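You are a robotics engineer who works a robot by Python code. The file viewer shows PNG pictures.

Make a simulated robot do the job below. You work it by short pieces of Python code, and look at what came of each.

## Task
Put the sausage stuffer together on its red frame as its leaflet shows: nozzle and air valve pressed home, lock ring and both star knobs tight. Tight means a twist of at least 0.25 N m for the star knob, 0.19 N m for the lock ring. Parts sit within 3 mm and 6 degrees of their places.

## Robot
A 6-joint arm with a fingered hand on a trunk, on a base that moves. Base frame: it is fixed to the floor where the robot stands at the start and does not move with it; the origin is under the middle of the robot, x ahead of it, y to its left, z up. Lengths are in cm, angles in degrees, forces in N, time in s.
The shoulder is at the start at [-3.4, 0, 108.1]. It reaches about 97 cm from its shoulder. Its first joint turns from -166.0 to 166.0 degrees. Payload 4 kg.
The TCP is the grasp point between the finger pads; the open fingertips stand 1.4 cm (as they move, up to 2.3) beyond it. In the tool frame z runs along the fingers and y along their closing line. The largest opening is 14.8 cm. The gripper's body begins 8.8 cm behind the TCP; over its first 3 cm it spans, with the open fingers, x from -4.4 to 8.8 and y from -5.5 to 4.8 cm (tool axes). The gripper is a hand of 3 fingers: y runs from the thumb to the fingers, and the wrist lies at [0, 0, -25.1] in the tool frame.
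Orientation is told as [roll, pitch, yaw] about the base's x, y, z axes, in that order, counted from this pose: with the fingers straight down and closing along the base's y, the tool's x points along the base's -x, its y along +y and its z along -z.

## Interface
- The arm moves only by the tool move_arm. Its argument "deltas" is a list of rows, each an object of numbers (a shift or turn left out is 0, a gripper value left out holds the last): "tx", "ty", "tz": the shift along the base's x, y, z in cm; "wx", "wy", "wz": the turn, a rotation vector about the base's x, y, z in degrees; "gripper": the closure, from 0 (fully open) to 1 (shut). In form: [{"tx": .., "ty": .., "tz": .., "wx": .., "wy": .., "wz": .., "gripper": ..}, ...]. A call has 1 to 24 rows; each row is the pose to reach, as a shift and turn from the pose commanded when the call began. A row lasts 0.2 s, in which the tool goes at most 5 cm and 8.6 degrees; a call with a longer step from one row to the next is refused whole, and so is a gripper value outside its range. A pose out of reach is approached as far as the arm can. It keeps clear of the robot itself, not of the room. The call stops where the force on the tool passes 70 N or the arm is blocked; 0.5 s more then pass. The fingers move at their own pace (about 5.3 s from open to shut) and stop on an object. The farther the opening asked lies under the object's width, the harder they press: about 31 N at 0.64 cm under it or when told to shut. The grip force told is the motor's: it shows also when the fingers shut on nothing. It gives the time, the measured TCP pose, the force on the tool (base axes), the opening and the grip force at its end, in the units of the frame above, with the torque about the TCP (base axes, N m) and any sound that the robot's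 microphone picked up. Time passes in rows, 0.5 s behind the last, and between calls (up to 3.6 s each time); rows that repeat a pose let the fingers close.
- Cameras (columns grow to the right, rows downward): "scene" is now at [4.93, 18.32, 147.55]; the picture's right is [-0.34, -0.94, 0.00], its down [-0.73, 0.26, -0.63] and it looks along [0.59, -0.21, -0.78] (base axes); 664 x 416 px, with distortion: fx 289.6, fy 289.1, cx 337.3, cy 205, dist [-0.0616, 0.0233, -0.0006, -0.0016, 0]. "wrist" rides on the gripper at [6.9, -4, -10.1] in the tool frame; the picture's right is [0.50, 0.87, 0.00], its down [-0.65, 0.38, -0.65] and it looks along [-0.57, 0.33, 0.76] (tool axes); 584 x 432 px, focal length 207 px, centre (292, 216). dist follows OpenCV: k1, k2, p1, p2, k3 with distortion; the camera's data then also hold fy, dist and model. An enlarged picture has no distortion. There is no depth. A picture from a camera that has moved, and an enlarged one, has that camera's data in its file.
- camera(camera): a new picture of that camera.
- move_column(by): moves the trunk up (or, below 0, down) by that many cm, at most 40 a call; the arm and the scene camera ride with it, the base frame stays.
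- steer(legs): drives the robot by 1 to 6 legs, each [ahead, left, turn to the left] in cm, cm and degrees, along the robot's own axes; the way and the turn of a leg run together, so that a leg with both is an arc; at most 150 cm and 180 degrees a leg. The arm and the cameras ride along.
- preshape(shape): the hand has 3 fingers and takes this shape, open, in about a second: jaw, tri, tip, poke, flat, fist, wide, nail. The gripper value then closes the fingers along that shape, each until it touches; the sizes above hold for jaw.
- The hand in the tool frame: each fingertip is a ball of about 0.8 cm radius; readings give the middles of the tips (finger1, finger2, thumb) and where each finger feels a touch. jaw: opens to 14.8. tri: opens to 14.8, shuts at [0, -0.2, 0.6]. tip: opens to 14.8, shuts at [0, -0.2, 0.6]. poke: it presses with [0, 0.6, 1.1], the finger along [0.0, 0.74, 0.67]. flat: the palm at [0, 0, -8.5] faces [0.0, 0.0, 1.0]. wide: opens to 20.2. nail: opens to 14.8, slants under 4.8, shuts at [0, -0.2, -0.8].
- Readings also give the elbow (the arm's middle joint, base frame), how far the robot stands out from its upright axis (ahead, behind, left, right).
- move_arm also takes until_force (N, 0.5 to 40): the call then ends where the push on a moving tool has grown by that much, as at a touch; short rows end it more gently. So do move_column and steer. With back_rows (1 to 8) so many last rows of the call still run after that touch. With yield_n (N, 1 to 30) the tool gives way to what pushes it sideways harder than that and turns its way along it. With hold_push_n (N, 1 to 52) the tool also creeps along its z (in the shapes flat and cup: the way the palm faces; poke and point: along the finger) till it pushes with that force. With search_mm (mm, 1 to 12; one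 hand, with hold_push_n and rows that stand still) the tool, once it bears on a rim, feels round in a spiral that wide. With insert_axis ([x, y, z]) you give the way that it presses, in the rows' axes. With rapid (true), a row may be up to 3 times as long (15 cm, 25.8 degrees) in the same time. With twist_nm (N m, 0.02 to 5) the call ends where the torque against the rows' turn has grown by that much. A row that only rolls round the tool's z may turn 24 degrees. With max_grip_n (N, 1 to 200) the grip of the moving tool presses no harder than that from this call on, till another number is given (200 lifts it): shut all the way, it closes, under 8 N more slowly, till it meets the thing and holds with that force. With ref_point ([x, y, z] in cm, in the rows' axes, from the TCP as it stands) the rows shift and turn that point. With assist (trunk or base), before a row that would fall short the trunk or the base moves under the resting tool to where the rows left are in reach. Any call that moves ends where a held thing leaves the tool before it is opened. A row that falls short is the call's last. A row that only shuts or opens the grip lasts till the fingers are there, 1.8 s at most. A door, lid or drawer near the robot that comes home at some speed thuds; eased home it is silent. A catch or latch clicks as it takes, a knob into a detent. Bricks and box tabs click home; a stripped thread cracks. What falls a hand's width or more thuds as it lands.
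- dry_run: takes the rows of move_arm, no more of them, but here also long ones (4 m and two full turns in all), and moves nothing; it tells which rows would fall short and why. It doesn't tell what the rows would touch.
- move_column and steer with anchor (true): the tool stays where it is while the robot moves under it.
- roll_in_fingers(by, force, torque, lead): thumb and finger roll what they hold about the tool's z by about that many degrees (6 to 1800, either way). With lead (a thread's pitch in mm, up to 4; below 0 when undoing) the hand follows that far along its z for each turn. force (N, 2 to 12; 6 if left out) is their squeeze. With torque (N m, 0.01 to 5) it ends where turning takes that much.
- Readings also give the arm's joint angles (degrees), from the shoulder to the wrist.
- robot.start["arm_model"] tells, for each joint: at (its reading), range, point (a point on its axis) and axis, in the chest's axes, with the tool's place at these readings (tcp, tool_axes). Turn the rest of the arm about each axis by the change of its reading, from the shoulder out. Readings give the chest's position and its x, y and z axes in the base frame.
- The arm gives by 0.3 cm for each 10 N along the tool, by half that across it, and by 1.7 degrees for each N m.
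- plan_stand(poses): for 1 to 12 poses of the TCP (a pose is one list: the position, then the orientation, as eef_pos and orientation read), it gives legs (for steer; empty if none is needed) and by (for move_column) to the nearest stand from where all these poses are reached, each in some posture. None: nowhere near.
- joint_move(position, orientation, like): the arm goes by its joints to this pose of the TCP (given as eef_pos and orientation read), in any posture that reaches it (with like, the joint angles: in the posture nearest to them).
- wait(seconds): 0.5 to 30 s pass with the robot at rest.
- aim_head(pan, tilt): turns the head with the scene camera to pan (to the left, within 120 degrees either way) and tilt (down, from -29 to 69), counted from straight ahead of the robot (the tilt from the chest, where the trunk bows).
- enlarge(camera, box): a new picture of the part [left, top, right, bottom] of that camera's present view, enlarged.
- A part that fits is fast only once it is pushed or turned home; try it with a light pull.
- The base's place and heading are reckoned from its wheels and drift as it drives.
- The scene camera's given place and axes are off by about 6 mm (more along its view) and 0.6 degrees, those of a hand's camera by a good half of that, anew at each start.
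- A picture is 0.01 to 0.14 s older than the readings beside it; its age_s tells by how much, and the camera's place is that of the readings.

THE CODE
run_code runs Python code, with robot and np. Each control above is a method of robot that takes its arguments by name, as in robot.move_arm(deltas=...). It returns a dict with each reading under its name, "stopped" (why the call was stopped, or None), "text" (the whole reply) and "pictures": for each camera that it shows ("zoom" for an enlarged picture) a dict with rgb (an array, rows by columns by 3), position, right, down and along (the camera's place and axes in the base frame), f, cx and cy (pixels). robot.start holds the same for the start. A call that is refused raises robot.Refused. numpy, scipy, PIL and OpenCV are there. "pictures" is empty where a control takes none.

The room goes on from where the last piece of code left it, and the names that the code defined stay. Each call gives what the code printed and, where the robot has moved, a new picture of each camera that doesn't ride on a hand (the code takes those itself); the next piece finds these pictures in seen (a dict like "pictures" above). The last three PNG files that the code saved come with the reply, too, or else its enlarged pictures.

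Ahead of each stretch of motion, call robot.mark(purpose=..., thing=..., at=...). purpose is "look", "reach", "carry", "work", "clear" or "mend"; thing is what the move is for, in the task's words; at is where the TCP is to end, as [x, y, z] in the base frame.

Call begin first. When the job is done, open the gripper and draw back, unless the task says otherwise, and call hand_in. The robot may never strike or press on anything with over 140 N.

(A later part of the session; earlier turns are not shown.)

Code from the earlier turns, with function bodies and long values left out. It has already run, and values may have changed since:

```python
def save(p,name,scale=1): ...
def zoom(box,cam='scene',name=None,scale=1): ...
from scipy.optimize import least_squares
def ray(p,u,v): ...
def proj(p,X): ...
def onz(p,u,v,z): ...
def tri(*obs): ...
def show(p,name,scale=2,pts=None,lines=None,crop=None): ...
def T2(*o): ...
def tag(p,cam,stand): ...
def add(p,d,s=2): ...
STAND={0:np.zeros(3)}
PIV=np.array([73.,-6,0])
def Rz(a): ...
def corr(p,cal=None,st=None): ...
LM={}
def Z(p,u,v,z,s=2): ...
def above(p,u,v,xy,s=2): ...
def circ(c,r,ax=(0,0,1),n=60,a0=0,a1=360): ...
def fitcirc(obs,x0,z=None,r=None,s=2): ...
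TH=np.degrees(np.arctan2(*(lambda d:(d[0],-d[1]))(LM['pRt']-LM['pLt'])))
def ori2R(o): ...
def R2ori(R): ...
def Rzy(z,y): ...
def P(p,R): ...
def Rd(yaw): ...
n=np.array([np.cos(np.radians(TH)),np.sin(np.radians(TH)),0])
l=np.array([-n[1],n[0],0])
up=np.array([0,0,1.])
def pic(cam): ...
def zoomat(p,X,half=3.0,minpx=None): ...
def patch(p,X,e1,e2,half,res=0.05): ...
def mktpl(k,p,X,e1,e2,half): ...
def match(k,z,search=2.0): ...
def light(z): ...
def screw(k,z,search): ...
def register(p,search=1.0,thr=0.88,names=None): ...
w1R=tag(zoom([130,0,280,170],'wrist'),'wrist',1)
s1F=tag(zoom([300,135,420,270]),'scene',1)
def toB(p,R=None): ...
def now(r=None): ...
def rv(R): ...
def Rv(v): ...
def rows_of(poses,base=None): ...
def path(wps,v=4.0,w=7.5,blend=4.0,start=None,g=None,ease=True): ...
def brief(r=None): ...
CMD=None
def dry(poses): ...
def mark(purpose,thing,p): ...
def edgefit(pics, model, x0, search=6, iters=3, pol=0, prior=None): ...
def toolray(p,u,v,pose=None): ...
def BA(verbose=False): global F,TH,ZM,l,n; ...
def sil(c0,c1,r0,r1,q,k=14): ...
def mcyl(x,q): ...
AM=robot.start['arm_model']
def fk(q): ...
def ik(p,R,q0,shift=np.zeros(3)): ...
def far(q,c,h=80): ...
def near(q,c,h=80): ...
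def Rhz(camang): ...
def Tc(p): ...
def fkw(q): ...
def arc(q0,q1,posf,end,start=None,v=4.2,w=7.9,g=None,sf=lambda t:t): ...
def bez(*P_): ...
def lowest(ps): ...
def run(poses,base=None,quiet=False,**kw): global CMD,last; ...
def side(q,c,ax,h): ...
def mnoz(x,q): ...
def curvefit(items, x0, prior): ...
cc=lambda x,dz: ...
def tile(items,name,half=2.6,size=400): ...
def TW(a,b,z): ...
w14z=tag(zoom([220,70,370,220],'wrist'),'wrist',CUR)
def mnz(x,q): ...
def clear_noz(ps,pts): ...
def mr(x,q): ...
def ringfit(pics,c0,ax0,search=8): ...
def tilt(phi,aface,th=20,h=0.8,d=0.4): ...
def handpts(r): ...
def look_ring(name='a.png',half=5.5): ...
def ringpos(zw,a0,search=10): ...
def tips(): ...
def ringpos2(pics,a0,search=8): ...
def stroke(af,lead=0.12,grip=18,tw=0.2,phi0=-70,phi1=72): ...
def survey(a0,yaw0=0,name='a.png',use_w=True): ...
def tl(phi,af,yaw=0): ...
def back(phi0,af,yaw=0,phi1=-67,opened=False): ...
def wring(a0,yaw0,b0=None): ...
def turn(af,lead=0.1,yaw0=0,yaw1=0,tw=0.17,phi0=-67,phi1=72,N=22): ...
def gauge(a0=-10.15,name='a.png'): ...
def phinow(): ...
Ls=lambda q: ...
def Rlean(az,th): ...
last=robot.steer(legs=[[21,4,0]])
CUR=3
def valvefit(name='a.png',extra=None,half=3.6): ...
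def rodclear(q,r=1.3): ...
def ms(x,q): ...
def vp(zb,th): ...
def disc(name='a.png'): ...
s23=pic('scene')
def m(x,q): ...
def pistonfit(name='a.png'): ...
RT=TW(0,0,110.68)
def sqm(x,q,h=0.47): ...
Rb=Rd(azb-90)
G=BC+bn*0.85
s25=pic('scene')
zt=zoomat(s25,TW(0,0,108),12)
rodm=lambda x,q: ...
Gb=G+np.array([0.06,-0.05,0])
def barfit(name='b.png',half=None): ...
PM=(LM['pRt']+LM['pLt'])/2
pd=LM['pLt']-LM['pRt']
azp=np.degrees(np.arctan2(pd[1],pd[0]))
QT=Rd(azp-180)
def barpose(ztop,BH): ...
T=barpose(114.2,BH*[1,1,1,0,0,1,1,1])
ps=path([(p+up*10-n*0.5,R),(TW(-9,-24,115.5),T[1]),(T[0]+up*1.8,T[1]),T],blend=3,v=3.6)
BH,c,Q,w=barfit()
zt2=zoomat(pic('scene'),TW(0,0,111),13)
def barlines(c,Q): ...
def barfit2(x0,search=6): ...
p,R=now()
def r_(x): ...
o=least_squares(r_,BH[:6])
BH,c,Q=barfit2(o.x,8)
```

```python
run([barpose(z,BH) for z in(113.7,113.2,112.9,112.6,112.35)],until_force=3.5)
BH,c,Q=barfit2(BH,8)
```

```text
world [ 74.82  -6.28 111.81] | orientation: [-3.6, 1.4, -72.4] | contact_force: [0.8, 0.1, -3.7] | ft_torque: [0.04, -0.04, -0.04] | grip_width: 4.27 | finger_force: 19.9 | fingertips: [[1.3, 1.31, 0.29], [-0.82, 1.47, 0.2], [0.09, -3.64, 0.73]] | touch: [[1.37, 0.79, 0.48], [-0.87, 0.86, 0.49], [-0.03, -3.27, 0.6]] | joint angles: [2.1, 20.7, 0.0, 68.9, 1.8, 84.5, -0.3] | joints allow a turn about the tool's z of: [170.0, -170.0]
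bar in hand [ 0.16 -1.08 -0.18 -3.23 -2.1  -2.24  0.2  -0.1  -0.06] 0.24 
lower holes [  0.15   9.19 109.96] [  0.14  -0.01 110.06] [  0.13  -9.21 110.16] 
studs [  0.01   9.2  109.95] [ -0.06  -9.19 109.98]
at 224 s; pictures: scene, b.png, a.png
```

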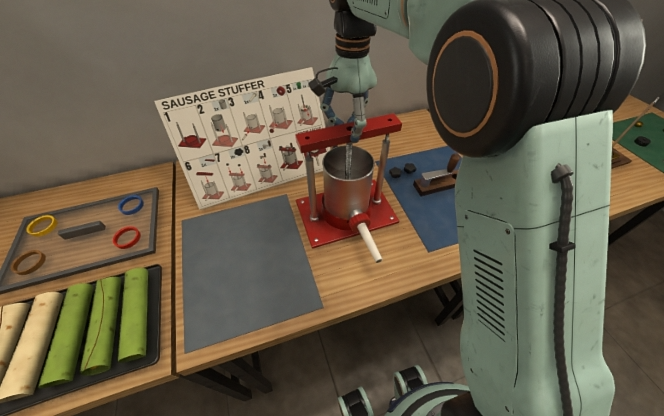

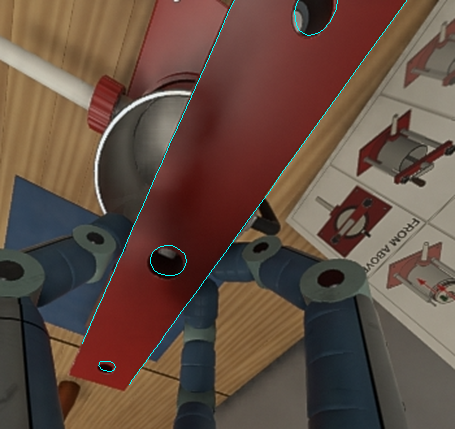

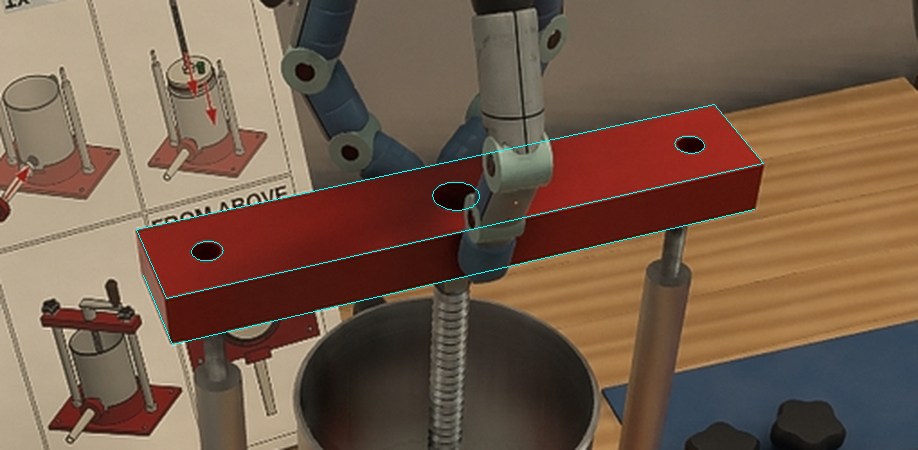

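```python
b0=CMD;Rb2=Rv(n*0.4)@b0[1]
run([(b0[0]-n*0.14-up*z,Rb2) for z in(0.0,0.25,0.5,0.8,1.2,1.7,2.2,2.7,3.1,3.4,3.7,4.0)],base=CMD,until_force=8)
BH,c,Q=barfit2(BH,8);print(LM['pRs'])
```

```text
world [ 74.68  -6.25 111.68] | orientation: [-3.4, 2.1, -72.3] | contact_force: [1.1, 0.0, -3.8] | ft_torque: [0.09, -0.04, 0.01] | grip_width: 4.33 | finger_force: 20.0 | fingertips: [[1.44, 1.33, 0.19], [-0.82, 1.35, 0.25], [0.0, -3.73, 0.72]] | touch: [[1.29, 0.68, 0.63], [-0.85, 0.76, 0.51], [-0.01, -3.21, 0.66]] | joint angles: [2.4, 20.2, 0.0, 70.2, 2.3, 83.6, -0.7] | joints allow a turn about the tool's z of: [170.0, -170.0] | stopped in row 5: the force on the tool changed by as much as was asked; the commanded pose now lies on the row's line, as far along as the tool got
bar in hand [ 0.   -1.23 -0.13 -3.13 -1.51 -3.14  0.01 -0.   -0.01] 0.32 
lower holes [ -0.28   9.15 110.  ] [ -0.13  -0.05 109.89] [  0.01  -9.25 109.77] 
studs [  0.01   9.2  109.95] [ -0.06  -9.19 109.98]
[ 76.78 -15.15 106.46]
at 226 s; pictures: scene, b.png, a.png
```

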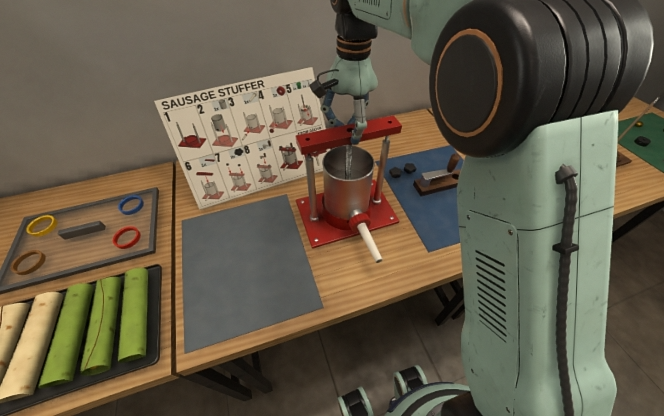

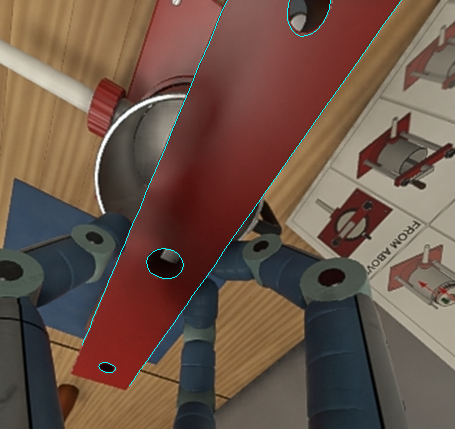

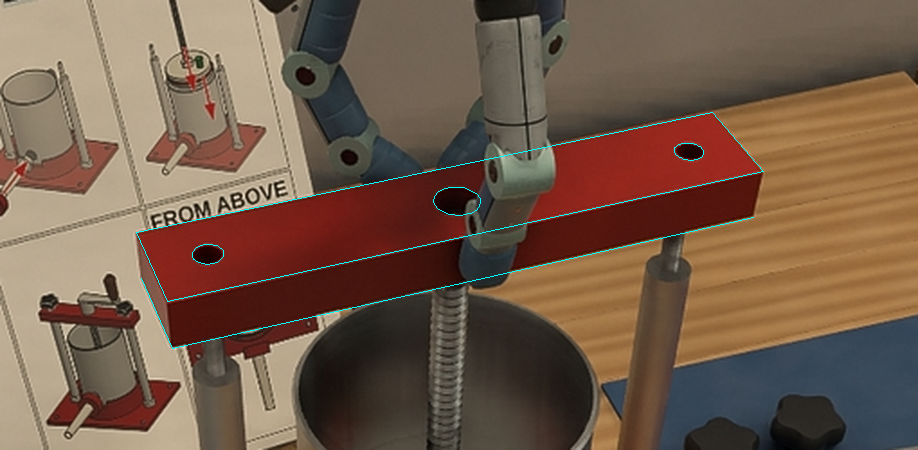

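```python
zh_=tag(zoom([350,0,425,55],'wrist'),'wrist',CUR);q=corr(zh_)
q2=dict(q);q2['rgb']=np.clip(255*(q['rgb']/255.)**0.6,0,255).astype(np.uint8)
show(q2,'a.png',1.6,lines=[circ(c+Q[:,0]*9.2+Q[:,2]*2,0.54,n=12),circ(LM['pLt'],0.35,n=8)])
```

```text
at 226 s; pictures: a.png
```

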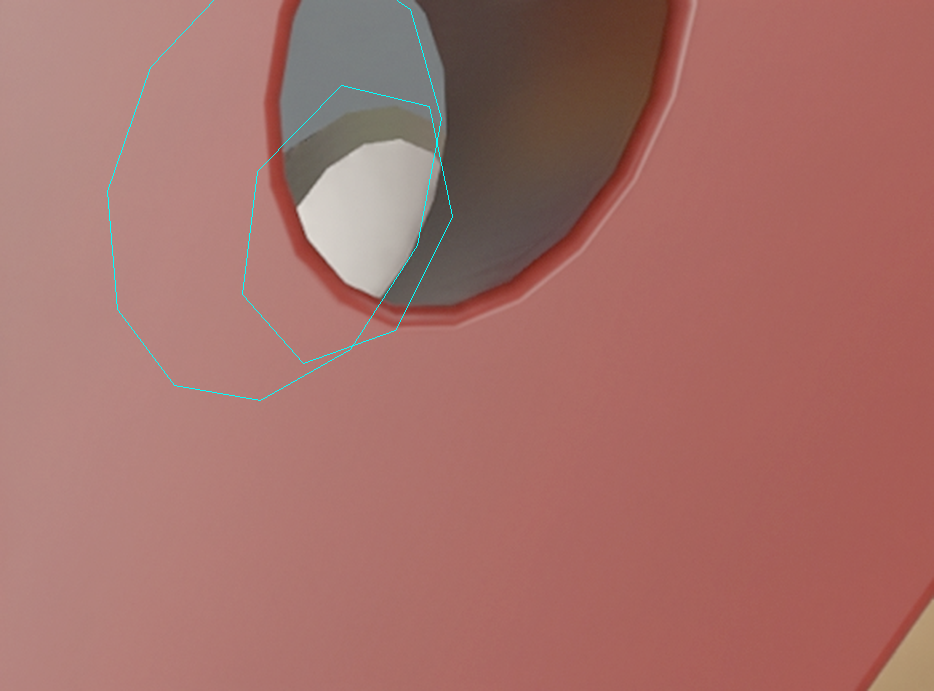

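```python
xs_,e=curvefit([(zh_,1.6,0,lambda x,q:circ([x[0],x[1],109.95],x[2]),[(297,208),(328,168),(364,144),(401,139),(432,152)])],[*LM['pLt'][:2],0.33],np.array([1,1,.02]));d=np.array([*xs_[:2],0])-(c+Q[:,0]*9.2+Q[:,2]*2);print(xs_,e,d@n,d@l)
p,R=now();pv=c-Q[:,0]*9.2;ang=-np.degrees((d@n)/18.4)
def sw(f,dz): Qz=Rz(ang*f);return Qz@(p-pv)+pv+l*(d@l)*0.5*f+up*dz,Qz@R
run([sw(0.5,0.08),sw(1,0.08),sw(1,-0.15)],until_force=5)
BH,c,Q=barfit2(BH,8)
zh_=tag(zoom([350,0,425,55],'wrist'),'wrist',CUR);q2=corr(zh_);q2['rgb']=np.clip(255*(q2['rgb']/255.)**0.6,0,255).astype(np.uint8);show(q2,'b.png',1,lines=[circ(c+Q[:,0]*9.2+Q[:,2]*2,0.54,n=12)])
```

```text
[70.56  2.09  0.33] [-0. -0.  0.  0. -0.] 0.43994477494787393 -0.006722596065483796
world [ 74.81  -6.38 111.42] | orientation: [-3.6, 1.9, -73.5] | contact_force: [-0.4, -1.0, -5.3] | ft_torque: [0.03, -0.1, 0.04] | grip_width: 4.31 | finger_force: 20.1 | fingertips: [[1.42, 1.22, 0.2], [-0.82, 1.35, 0.25], [0.0, -3.73, 0.72]] | touch: [[1.3, 0.68, 0.5], [-0.84, 0.79, 0.48], [0.0, -3.24, 0.6]] | joint angles: [2.5, 20.6, 0.0, 69.7, 2.5, 83.7, 0.5] | joints allow a turn about the tool's z of: [170.0, -170.0]
bar in hand [ 0.13 -1.07 -0.38 -3.04 -1.8  -3.32  0.    0.04 -0.18] 0.26 
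lower holes [  0.13   9.1  109.9 ] [  0.12  -0.1  109.87] [  0.1   -9.3  109.83] 
studs [  0.01   9.2  109.95] [ -0.06  -9.19 109.98]
at 227 s; pictures: scene, a.png, b.png
```

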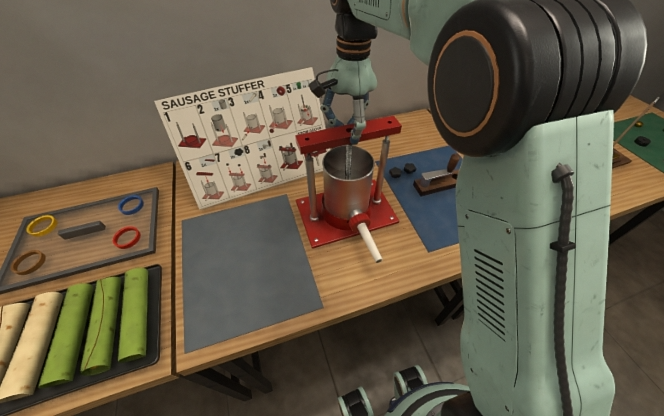

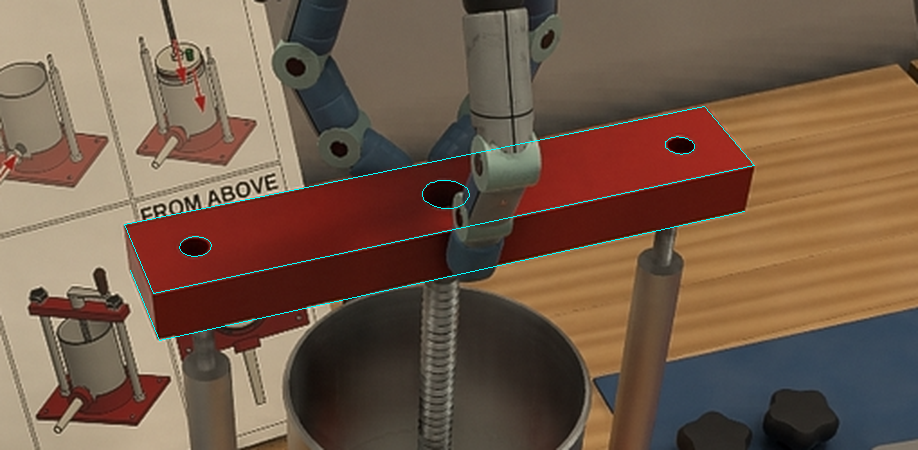

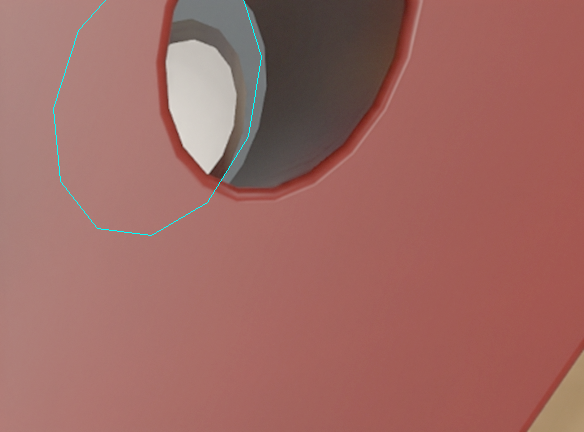

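```python
b0=CMD
run([(b0[0]-up*z,b0[1]) for z in(0.25,0.55,0.9,1.3,1.8,2.3,2.8,3.2,3.5,3.8,4.0)],base=CMD,until_force=8)
BH,c,Q=barfit2(BH,8)
```

```text
world [ 74.93  -6.49 108.02] | orientation: [-3.6, 2.1, -73.7] | contact_force: [-0.1, -0.4, -2.6] | ft_torque: [-0.01, -0.05, 0.02] | grip_width: 4.38 | finger_force: 20.2 | fingertips: [[1.43, 1.33, 0.09], [-0.79, 1.29, 0.14], [0.05, -3.62, 0.64]] | touch: [[1.22, 0.68, 0.66], [-0.72, 0.8, 0.54], [0.06, -3.19, 0.59]] | joint angles: [2.5, 21.4, 0.0, 74.1, 2.6, 78.6, 0.3] | joints allow a turn about the tool's z of: [170.0, -170.0] | stopped in row 11: the force on the tool changed by as much as was asked; the commanded pose now lies on the row's line, as far along as the tool got
bar in hand [ 0.16 -1.17 -0.24 -3.03 -2.27 -3.05  0.01  0.    0.01] 0.29 
lower holes [  0.17   8.99 106.33] [  0.09  -0.21 106.34] [  0.    -9.4  106.35] 
studs [  0.01   9.2  109.95] [ -0.06  -9.19 109.98]
at 230 s; pictures: scene, b.png, a.png
```

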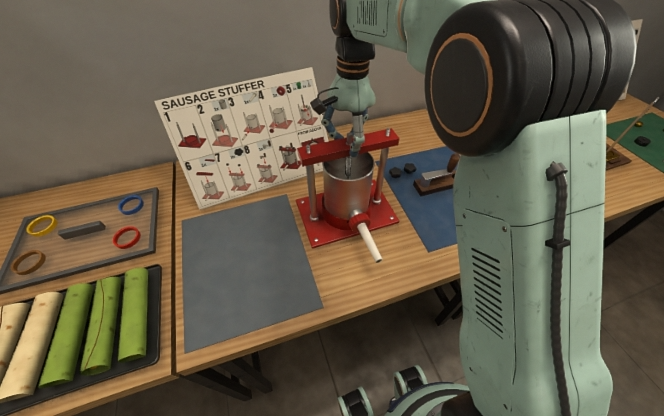

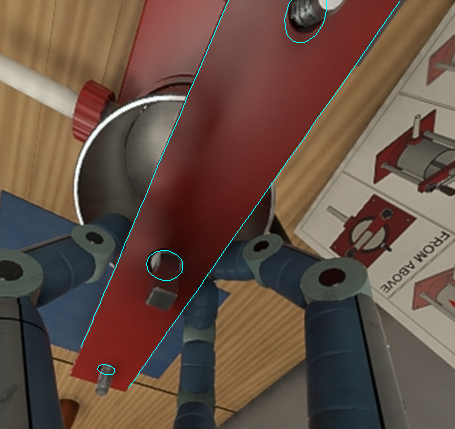

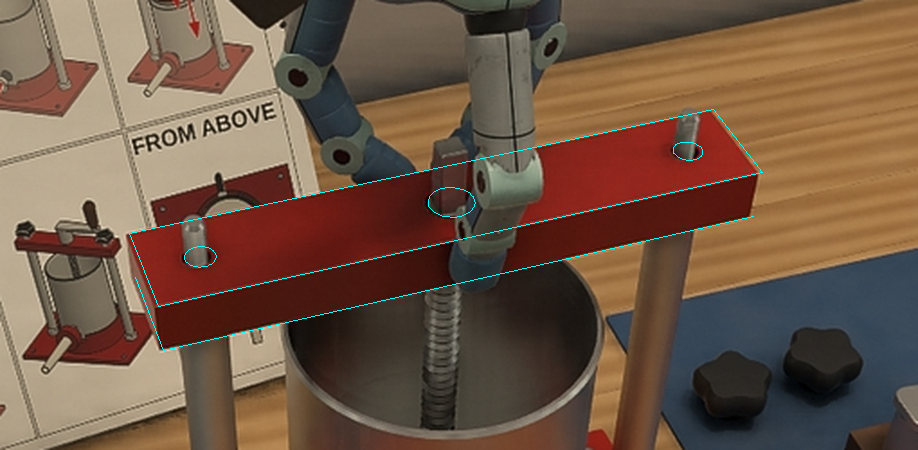

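```python
def joints_w(q):
    pts=[np.array(a,float) for a in AM['point']];axs=[np.array(a,float) for a in AM['axis']]
    for i in range(6,-1,-1):
        a=np.array(AM['axis'][i])
        if not a.any(): continue
        Q=Rv(a*(q[i]-AM['at'][i]));c=np.array(AM['point'][i])
        for j in range(i+1,7): pts[j]=Q@(pts[j]-c)+c;axs[j]=Q@axs[j]
    C=np.array(last['chest axes']).T;s=STAND[CUR];Q=Rz(s[2])
    return [Q@(C@p+last['chest position']-PIV)+PIV+[s[0],s[1],0] for p in pts],[Q@C@a for a in axs]
def armlines(q):
    J,Ax=joints_w(q);W=J[5];return [circ(W+Ax[5]*s,4,Ax[5]) for s in(-5,5)]+[circ(W-Ax[4]*d,5,Ax[4]) for d in(10,18)]
za=tag(zoom([310,0,470,110]),'scene',CUR);show(corr(za),'a.png',1.4,lines=armlines(last['joint angles']))
show(corr(s23),'b.png',2.2,lines=armlines([-33.2,3.7,0.0,98.7,-5.4,70.0,-45.6]),crop=(100,0,450,200))
def star(c,a0,R_=2.0,r_=1.68,n_=80):
    t=np.linspace(0,2*np.pi,n_);rr=(R_+r_)/2+(R_-r_)/2*np.cos(5*(t-np.radians(a0)));return np.array(c)+np.stack([rr*np.cos(t),rr*np.sin(t),0*t],1)
K=[]
for a,b in(((722,809),(971,291)),((625,767),(1063,265))):
    k=tri((corr(w1R),a[0]/2,a[1]/2),(corr(s1F),b[0]/2,b[1]/2));print(k,Tc(k[0]));K.append(k[0])
tile([(w1R,K[0],[circ(K[0],2)]),(s1F,K[0],[circ(K[0],2)]),(w14z,K[0],[circ(K[0],2),circ([*K[0][:2],84.15],0.9)])],'c.png',half=4,size=380)
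```

```text
(array([ 88.12, -21.75,  86.27]), [0.14, 0.14]) [  8.24 -19.34  86.27]
(array([ 90.06, -26.51,  86.31]), [0.08, 0.08]) [  8.38 -24.48  86.31]
at 230 s; pictures: a.png, b.png, c.png
```

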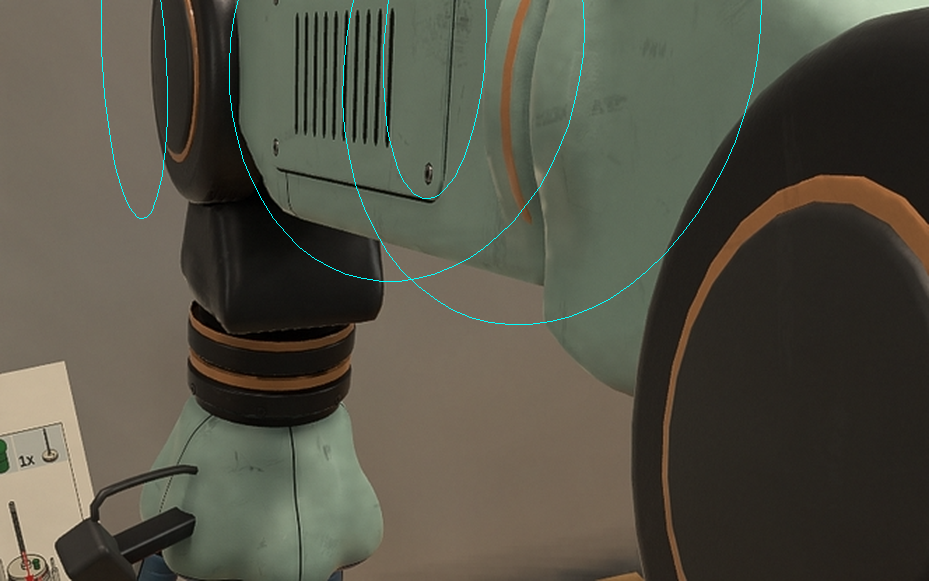

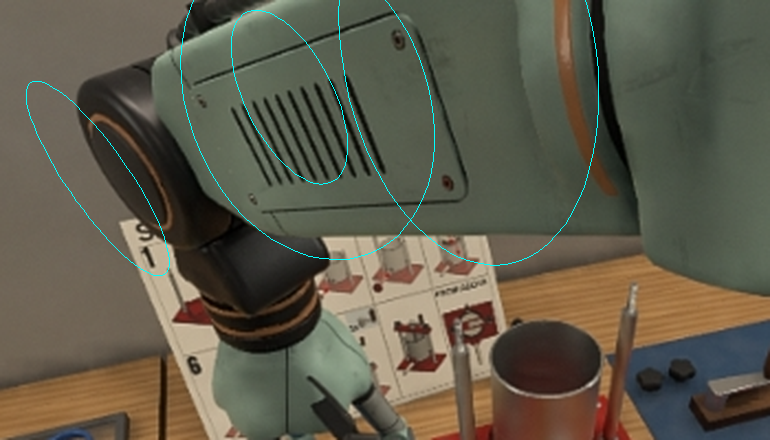

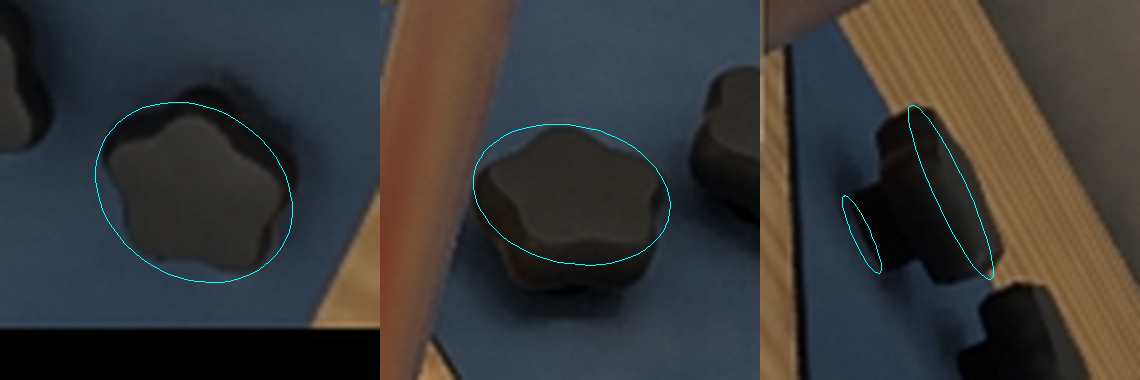

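```python
def RA(az): return Rd(TH+az-210)
def armclear(q,pts):
    J,Ax=joints_w(q);W=J[5];out=[]
    for X in pts:
        t=np.clip((W-X)@Ax[4],0,30);out.append(round(float(np.linalg.norm(W-Ax[4]*t-X)),1))
    return out
Gk=np.array([*K[0][:2],86.45]);qk=ik(Gk,RA(260),[20,45,0,60,0,60,-160])[0];print(qk,armclear(qk,[TW(2,-11.2,108.5),TW(-2,-11.2,108.5),TW(0,-9.2,110)]))
p,R=now();mark('clear','crossbar',p+up*7)
run([(p,R,0.55)]+[(p+up*z,R,0.55) for z in(1.5,4.5)],quiet=True)
mark('reach','star knob',Gk)
ps=path([(p+up*8-l*2,Rz(12)@R),(Gk+up*28,RA(215)),(Gk+up*14,RA(260)),(Gk+up*6,RA(260))],blend=3,g=0.63,start=CMD,v=4.4,w=8.2);print(len(ps))
run(ps,base=CMD)
w27=pic('wrist');s27=pic('scene');register(w27,names=['mR_BL','sBR','sFR']);zk=zoomat(w27,K[0],3.5)
def knobfit(pics,c0,x0=None,prior=(1,1,1,30,.2,.2),search=10):
    m=lambda x,q:[star(x[:3],x[3],x[4],x[5])];best=None
    for a in ([x0[3]] if x0 is not None else range(0,72,12)):
        x,e=edgefit(pics,m,[*c0,a,*KR],search=search,iters=4,prior=list(prior))
        if best is None or e<best[1]: best=(x,e)
    return best[0],best[1],m(best[0],None)
def bright(z,g=0.5): z=dict(z);z['rgb']=np.clip(255*(z['rgb']/255.)**g,0,255).astype(np.uint8);return z
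KR=[1.88,1.52];zk=bright(zk)
xk,e,Ls=knobfit([zk,bright(s1F)],[*K[0][:2],86.45]);print(xk,e)
tile([(zk,K[0],Ls),(bright(s1F),K[0],Ls)],'a.png',half=3,size=450)
```

```text
[  18.5   48.2    0.    62.4    3.4   60.5 -160.1] [8.8, 9.7, 9.6]
21
world [ 87.96 -21.65  92.54] | orientation: [0.2, -0.1, 69.7] | contact_force: [0.0, -0.6, -0.1] | ft_torque: [0.01, 0.01, 0.01] | grip_width: 5.47 | finger_force: 0.0 | fingertips: [[3.12, 1.81, 0.6], [-2.98, 1.75, 0.51], [-0.02, -3.5, 0.59]] | joint angles: [18.7, 44.1, 0.0, 59.9, 3.5, 67.1, -159.7] | joints allow a turn about the tool's z of: [330.0, -10.0]
wrist matched ['sBR']
[ 88.19 -21.85  86.37  38.13   1.48   1.82] 0.19
at 236 s; pictures: scene, a.png
```

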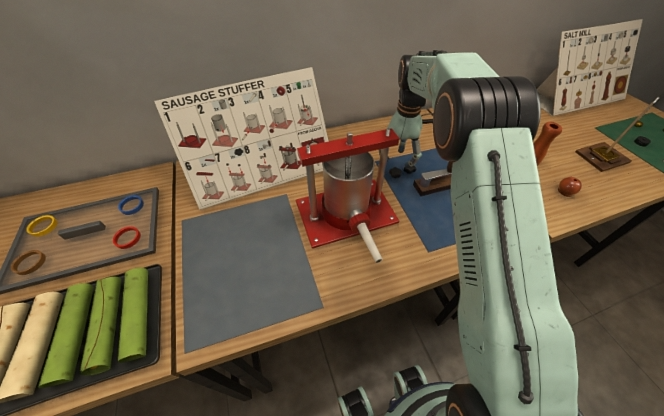

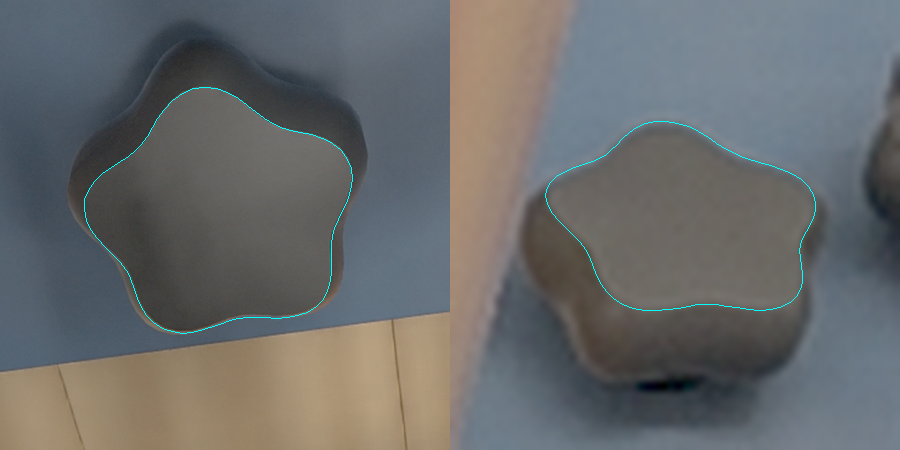

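```python
KR=[1.82,1.48];p,R=now();Gk=np.array([xk[0],xk[1],86.38]);Rk=RA(260)
run(path([(Gk,Rk)],v=2.6,g=0.68)+[(Gk,Rk,1.0)],max_grip_n=12)
def knob_in_hand(a0=None,name='a.png',scene=False,half=4):
    p,R=now();w=pic('wrist');z=bright(zoomat(w,p+R[:,2],half+0.5));pics=[z]
    if scene: pics.append(bright(zoomat(pic('scene'),p+R[:,2],5)))
    def m(x,q):
        Q=Rv([x[4],x[5],0]);return [x[:3]+star(np.zeros(3),x[3],*KR)@Q.T]
    best=None
    for a in([a0] if a0 is not None else range(0,72,12)):
        x,e=edgefit(pics[:1],m,[*p,a,0,0],search=16,iters=5,prior=[.2,.2,.2,30,3,3])
        if best is None or e<best[1]: best=(x,e)
    x,e=best;ax=Rv([x[4],x[5],0])[:,2];b=x[:3]-2.25*ax
    print('knob top',Tc(x[:3]),'az',round(x[3],1),'tilt',x[4:],'bottom',Tc(b),'in tool',R.T@(x[:3]-p),R.T@(b-p),e)
    tile([(z,p+R[:,2],m(x,None)+[circ(b,0.95,ax,**near(corr(z),b,80))]) for z in pics],name,size=480,half=half);return x,b,ax
x,b,ax=knob_in_hand(2.1)
```

```text
world [ 88.3  -21.84  86.34] | orientation: [-0.4, -0.3, 70.2] | contact_force: [-0.7, 0.7, -0.5] | ft_torque: [0.02, 0.0, 0.0] | grip_width: 3.31 | finger_force: 11.6 | fingertips: [[2.04, 1.27, 0.58], [-2.23, 1.29, 0.58], [-0.06, -2.3, 0.56]] | touch: [[1.71, 0.88, 0.56], [-1.79, 0.86, 0.61], [-0.12, -1.82, 0.59]] | joint angles: [18.5, 48.4, 0.0, 62.2, 3.6, 60.1, -160.4] | joints allow a turn about the tool's z of: [330.0, -10.0]
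knob top [  8.44 -19.68  86.59] az 13.5 tilt [ 3.48 14.45] bottom [  7.96 -19.35  84.41] in tool [ 0.1  -0.17 -0.24] [0.17 0.42 1.93] 0.52
at 238 s; pictures: scene, a.png
```

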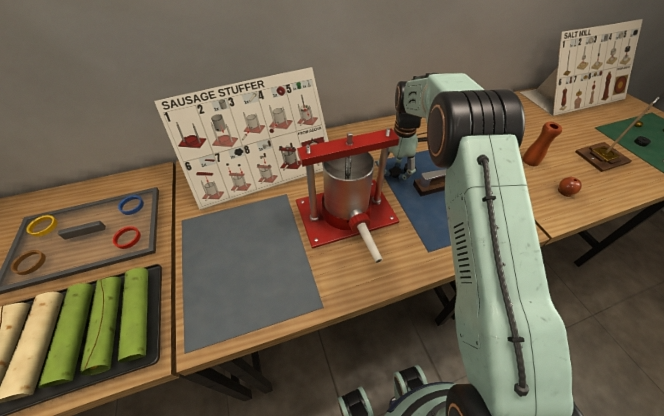

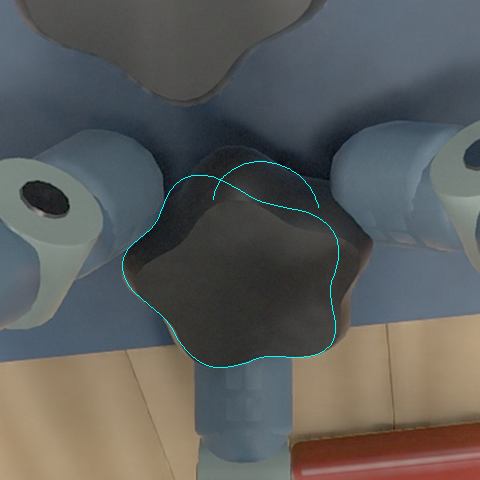

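```python
SR=LM['pRt'].copy();Rk1=RA(272);T=SR+up*3.1
mark('carry','star knob',SR+up*1.5)
run(path([(Gk+up*25,Rk),(T+up*1.8+(Gk-T)*[.45,.45,0],Rk1),(T+up*1.5,Rk1),(T,Rk1)],blend=2.5,v=4.2,start=CMD),base=CMD)
def knob_in_hand(a0,name='a.png',half=4,search=8,x0=None,tp=3):
    p,R=now();pics=[bright(zoomat(pic('wrist'),p+R[:,2],half+0.5)),bright(zoomat(pic('scene'),p+R[:,2],5))]
    def m(x,q):
        Q=Rv([x[4],x[5],0]);c=x[:3]+(x[6:9] if q['cam']=='scene' else 0);L=[c+star(np.zeros(3),x[3],*KR)@Q.T]
        S=star([0,0,-1.15],x[3],1.97,1.62,120);v=(q['position']-c)*[1,1,0];v/=np.linalg.norm(v);ang=np.arctan2(S@np.cross(up,v),S@v);i=np.argsort(ang);i=i[np.abs(ang[i])<1.2]
        L.append(c+S[i]@Q.T)
        if q['cam']=='scene': L.append(circ(c-2.25*Q[:,2],0.95,Q[:,2],n=12,**near(q,c,60)))
        return L
    x,e=edgefit(pics,m,[*(p if x0 is None else x0),a0,0,0,0,0,0],search=search,iters=5,prior=[.2,.2,.1,30,tp,tp,.03,.03,.03]);ax=Rv([x[4],x[5],0])[:,2];b=x[:3]-2.25*ax
    print('knob top',Tc(x[:3]),'az',round(x[3],1),'tilt',x[4:6],'scene off',x[6:],'bottom',Tc(b),'in tool',R.T@(x[:3]-p),R.T@(b-p),e)
    tile([(z,p+R[:,2],m(x,corr(z))+[circ(LM[k],0.35,n=10) for k in('pRt','pLt')]) for z in pics],name,size=480,half=half);return x,b,ax
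x,b,ax=knob_in_hand(2.1+12);print('stud',Tc(SR))
```

```text
world [ 76.85 -15.17 113.03] | orientation: [-0.2, -0.2, 82.2] | contact_force: [1.2, 0.1, 0.1] | ft_torque: [0.0, 0.02, -0.01] | grip_width: 3.3 | finger_force: 11.9 | fingertips: [[2.04, 1.27, 0.58], [-2.24, 1.25, 0.6], [-0.06, -2.3, 0.56]] | touch: [[1.72, 0.85, 0.55], [-1.8, 0.91, 0.55], [-0.09, -1.8, 0.59]] | joint angles: [12.0, 17.3, 0.0, 72.6, 2.1, 80.5, -164.5] | joints allow a turn about the tool's z of: [330.0, 0.0]
Traceback (most recent call last):
  File "code103", line 16, in <module>
    x,b,ax=knob_in_hand(2.1+12);print('stud',Tc(SR))
           ~~~~~~~~~~~~^^^^^^^^
  File "code103", line 13, in knob_in_hand
    x,e=edgefit(pics,m,[*(p if x0 is None else x0),a0,0,0,0,0,0],search=search,iters=5,prior=[.2,.2,.1,30,tp,tp,.03,.03,.03]);ax=Rv([x[4],x[5],0])[:,2];b=x[:3]-2.25*ax
        ~~~~~~~^^^^^^^^^^^^^^^^^^^^^^^^^^^^^^^^^^^^^^^^^^^^^^^^^^^^^^^^^^^^^^^^^^^^^^^^^^^^^^^^^^^^^^^^^^^^^^^^^^^^^^^^^^^^^^
  File "code15", line 20, in edgefit
    o=least_squares(res,x,loss='cauchy',f_scale=0.7);x=o.x
  File "code15", line 18, in res
    r=[((proj(Q[i],mods[i][j])-e)*nn).sum(1)[ok] for i,j,ok,e,nn in M]
         ~~~~~~~~~~~~~~~~~~~~~^~
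ValueError: operands could not be broadcast together with shapes (45,2) (47,2)
at 241 s; pictures: scene, 593_zoom.png, 595_zoom.png
```

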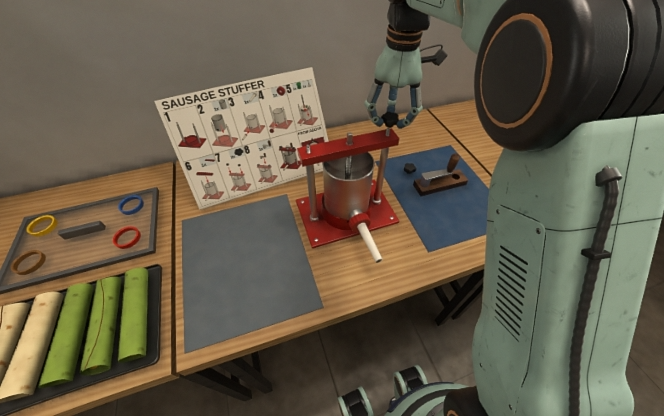

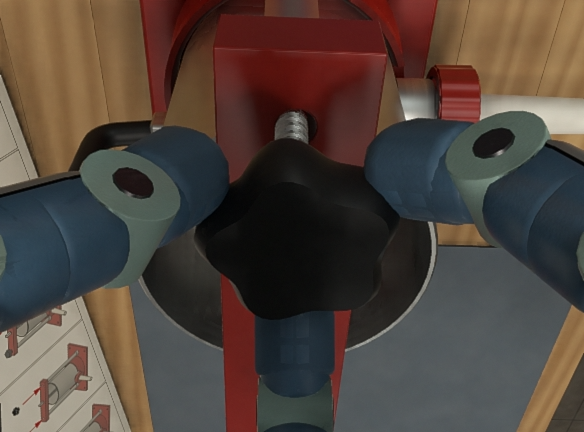

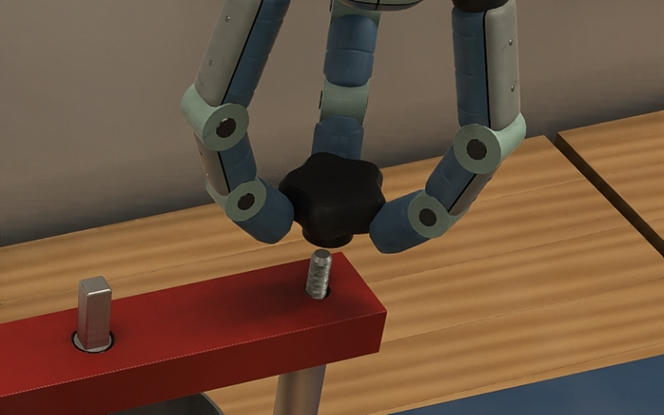

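```python
def knob_in_hand(a0,name='a.png',half=4,search=8,x0=None,tp=3):
    p,R=now();pics=[bright(zoomat(pic('wrist'),p+R[:,2],half+0.5)),bright(zoomat(pic('scene'),p+R[:,2],5))]
    def m(x,q):
        Q=Rv([x[4],x[5],0]);c=x[:3]+(x[6:9] if q['cam']=='scene' else 0);L=[c+star(np.zeros(3),x[3],*KR)@Q.T]
        v=q['position']-p;t=np.arctan2(v[1],v[0])+np.linspace(-1.2,1.2,40);rr=1.795+0.175*np.cos(5*(t-np.radians(x[3])))
        L.append(c+np.stack([rr*np.cos(t),rr*np.sin(t),0*t-1.15],1)@Q.T)
        if q['cam']=='scene': L.append(circ(c-2.25*Q[:,2],0.95,Q[:,2],n=16,**near(q,c,70)))
        return L
    x,e=edgefit(pics,m,[*(p if x0 is None else x0),a0,0,0,0,0,0],search=search,iters=5,prior=[.2,.2,.1,30,tp,tp,.03,.03,.03]);ax=Rv([x[4],x[5],0])[:,2];b=x[:3]-2.25*ax
    print('knob top',Tc(x[:3]),'az',round(x[3],1),'tilt',x[4:6],'scene off',x[6:],'bottom',Tc(b),'in tool',R.T@(x[:3]-p),R.T@(b-p),e)
    tile([(z,p+R[:,2],m(x,corr(z))+[circ(LM[k],0.33,n=10) for k in('pRt','pLt')]+sum([sil(LM[k],LM[k]-up*1.5,.42,.42,corr(z)) for k in('pRt','pLt')],[])) for z in pics],name,size=480,half=half);return x,b,ax
x,b,ax=knob_in_hand(2.1+12+3);print('stud',Tc(SR))
```

```text
knob top [  0.11  -9.19 112.98] az 15.6 tilt [-0.2   0.83] scene off [ 0.   -0.13  0.24] bottom [  0.07  -9.19 110.73] in tool [-0.08 -0.09  0.06] [-0.06 -0.05  2.3 ] 0.28
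stud [ -0.06  -9.19 109.98]
at 241 s; pictures: a.png
```

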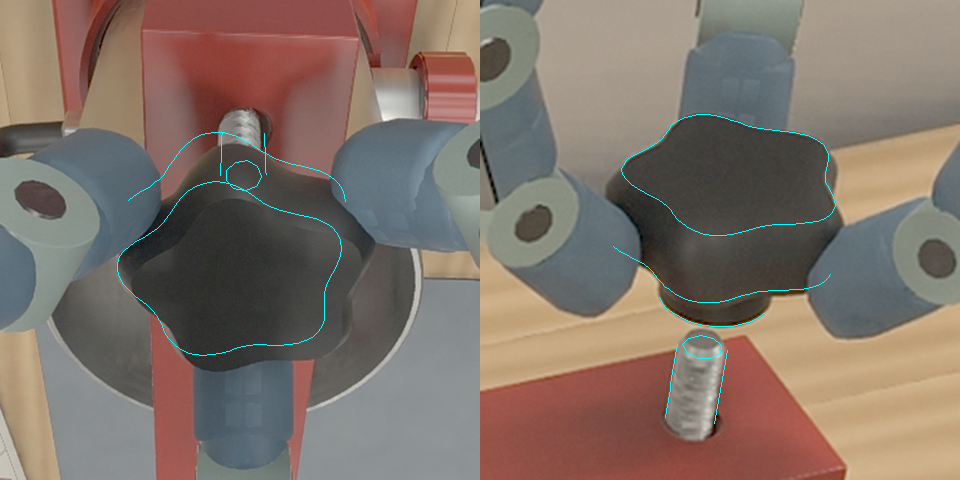

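```python
x,b,ax=knob_in_hand(15.6,x0=TW(-0.12,-9.05,113.2),search=6);print('stud',Tc(SR),'tcp',Tc(now()[0]))
def studfit(k):
    out=[]
    for cam in('wrist','scene'):
        z=zoomat(pic(cam),LM[k]-up,2);q=corr(z);v=np.cross(up,LM[k]-q['position']);v/=np.linalg.norm(v)
        y,e=edgefit([z],lambda y,q:sil(LM[k]+v*y[0]-up*0.7,LM[k]+v*y[0]-up*1.4,y[1],y[1],q),[0,0.42],search=8,prior=[1,.02]);print(cam,'stud shift',(v*y[0])@np.stack([n,l],1),y[1].round(2),e)
studfit('pRt')
```

```text
knob top [ -0.16  -9.18 113.35] az 15.2 tilt [-0.33 -0.62] scene off [ 0.   -0.01 -0.  ] bottom [ -0.14  -9.2  111.1 ] in tool [ 0.03  0.15 -0.32] [0.05 0.14 1.93] 0.27
stud [ -0.06  -9.19 109.98] tcp [ -0.01  -9.23 113.03]
wrist stud shift [0.08 0.  ] 0.41 0.14
scene stud shift [0.01 0.02] 0.38 0.11
at 241 s; pictures: a.png
```

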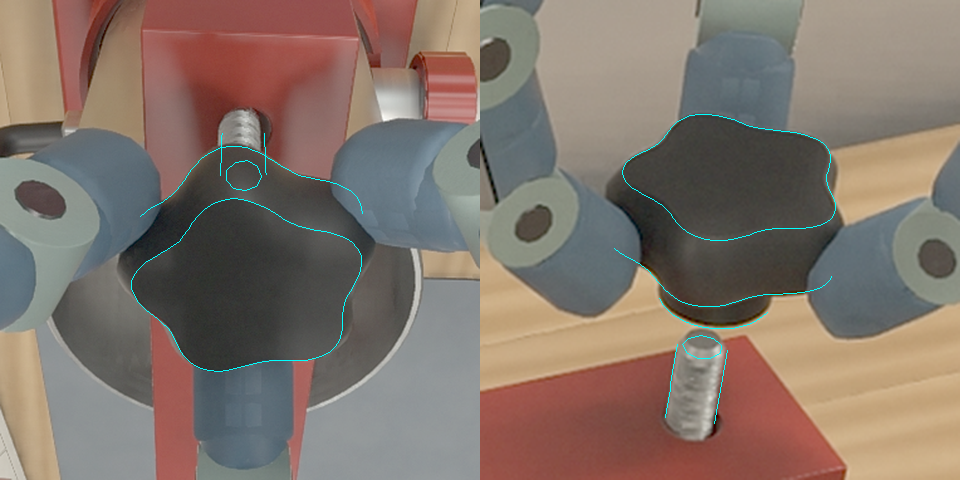

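```python
p,R=now();KH=R.T@(b-p);b0=CMD;d=0.16*n+0.03*l
run([(b0[0]+d-up*z,b0[1]) for z in(0.4,0.75,1.0,1.25,1.5,1.75,2.0,2.25,2.5,2.75)],base=CMD,until_force=4.5);print(Tc(now()[0]))
p,R=now();x,b,ax=knob_in_hand(15.2,x0=p+R@[0.03,0.15,-0.32],search=6)
```

```text
world [ 76.99 -15.07 110.78] | orientation: [-0.2, -0.1, 82.2] | contact_force: [0.4, -2.5, 0.8] | ft_torque: [-0.02, -0.01, -0.02] | grip_width: 3.31 | finger_force: 12.4 | fingertips: [[2.2, 1.22, 0.58], [-2.1, 1.16, 0.62], [-0.06, -2.3, 0.56]] | touch: [[1.74, 0.96, 0.67], [-1.71, 0.83, 0.64], [-0.11, -1.74, 0.61]] | joint angles: [11.7, 18.0, 0.0, 75.1, 2.0, 77.5, -164.3] | joints allow a turn about the tool's z of: [330.0, 0.0] | stopped in row 10: the force on the tool changed by as much as was asked; the commanded pose now lies on the row's line, as far along as the tool got
[  0.16  -9.18 110.78]
knob top [ -0.05  -9.09 111.21] az 15.6 tilt [0.13 1.07] scene off [ 0.01 -0.08  0.11] bottom [ -0.09  -9.07 108.96] in tool [ 0.02  0.22 -0.43] [0.02 0.27 1.82] 0.28
at 243 s; pictures: scene, a.png
```

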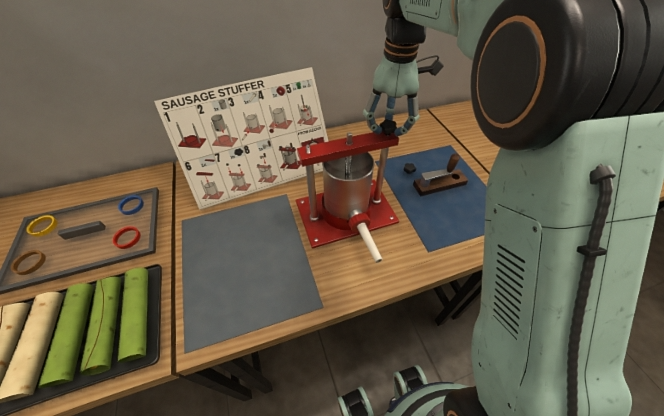

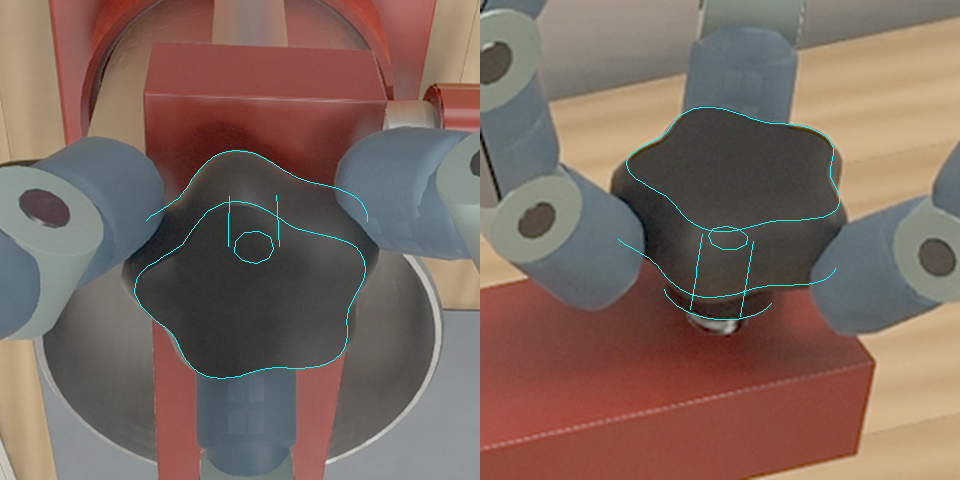

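```python
def spin(deg,step,dz0=0,dz1=0,piv=None,shift=np.zeros(3),g=None,pre=None,post=None,quiet=False,**kw):
    global last,CMD
    p,R=now();z=R[:,2];N=int(np.ceil(abs(deg)/step));Qb=Rz(-STAND[CUR][2]);rows=list(pre or []);o=np.zeros(3) if piv is None else (piv-p)*[1,1,0]
    for i in range(N):
        t=(i+1)/N;w=z*deg*t;d=o-Rv(w)@o+shift*min(1,(i+1)/2)-up*(dz0+dz1*t);d=Qb@d;w=Qb@w
        row=dict(tx=d[0],ty=d[1],tz=d[2],wx=w[0],wy=w[1],wz=w[2])
        if g is not None: row['gripper']=g
        rows.append({k:float(v) for k,v in row.items()})
    if post is not None: rows.append(dict(rows[-1],gripper=post))
    last=robot.move_arm(deltas=rows,**kw);CMD=now()
    print('tcp',Tc(now()[0]),'j7',last['joint angles'][6],'F',last['contact_force'],'M',last['ft_torque'],'grip',last['finger_force'],last['grip_width'],last['stopped'],[x for x in last['text'].split('\n') if x.startswith(('heard','touch'))])
mark('work','star knob',SR+up*0.25)
p,R=now()
try: spin(330,14,0.15,0.2,piv=p+R@[0.03,0.17,0],shift=np.array([0,-0.08,0]),twist_nm=0.2)
except robot.Refused as e: print(e)
z=bright(zoomat(pic('scene'),SR,5));tile([(z,SR,[])],'a.png',half=4)
```

```text
tcp [  0.2   -9.22 110.88] j7 166.1 F [0.5, -2.3, 5.2] M [-0.02, 0.0, 0.06] grip 12.0 3.3 None ['touch: [[1.68, 0.91, 0.52], [-1.87, 0.91, 0.66], [-0.07, -1.76, 0.62]]']
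at 249 s; pictures: scene, a.png
```

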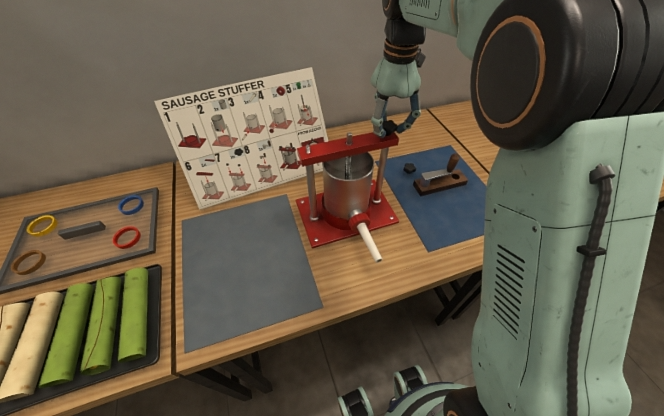

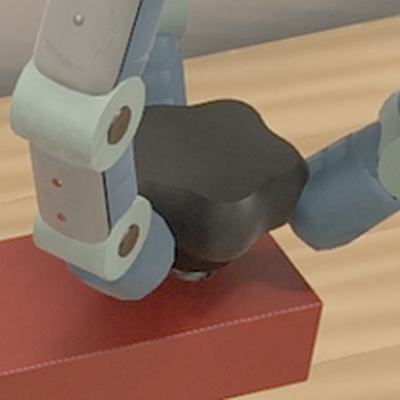

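```python
def kgauge(k,z0,name='a.png'):
    S=LM[k];z=bright(zoomat(pic('scene'),S,5));best=None
    def m(x,q):
        c=np.array([S[0],S[1],x[0]]);v=q['position']-c;t=np.arctan2(v[1],v[0])+np.linspace(-1.2,1.2,40);rr=1.795+0.175*np.cos(5*(t-np.radians(x[1])))
        return [star(c,x[1],*KR),c+np.stack([rr*np.cos(t),rr*np.sin(t),0*t-1.15],1)]
    for a in range(0,72,9):
        x,e=edgefit([z],m,[z0,a],search=6,iters=4,prior=[1,30])
        if best is None or e<best[1]: best=(x,e)
    print('knob top z, angle',*best);tile([(z,S,m(best[0],corr(z))+[circ([S[0],S[1],108.46],0.95,**near(corr(z),S,60))])],name,half=4);return best[0]
def unwind(deg=336,dz=-0.12,shift=np.zeros(3)): spin(-deg,22.5,dz,0,shift=shift,g=0.67,pre=[dict(gripper=0.67)])
unwind(shift=np.array([-0.1,-0.1,0]));kg=kgauge('pRt',111.1)
```

```text
tcp [  0.12  -9.11 110.66] j7 -170.4 F [0.6, 0.6, 0.2] M [0.0, -0.02, 0.01] grip 0.0 4.85 None []
knob top z, angle [111.18  44.25] 0.45
at 253 s; pictures: scene, a.png
```

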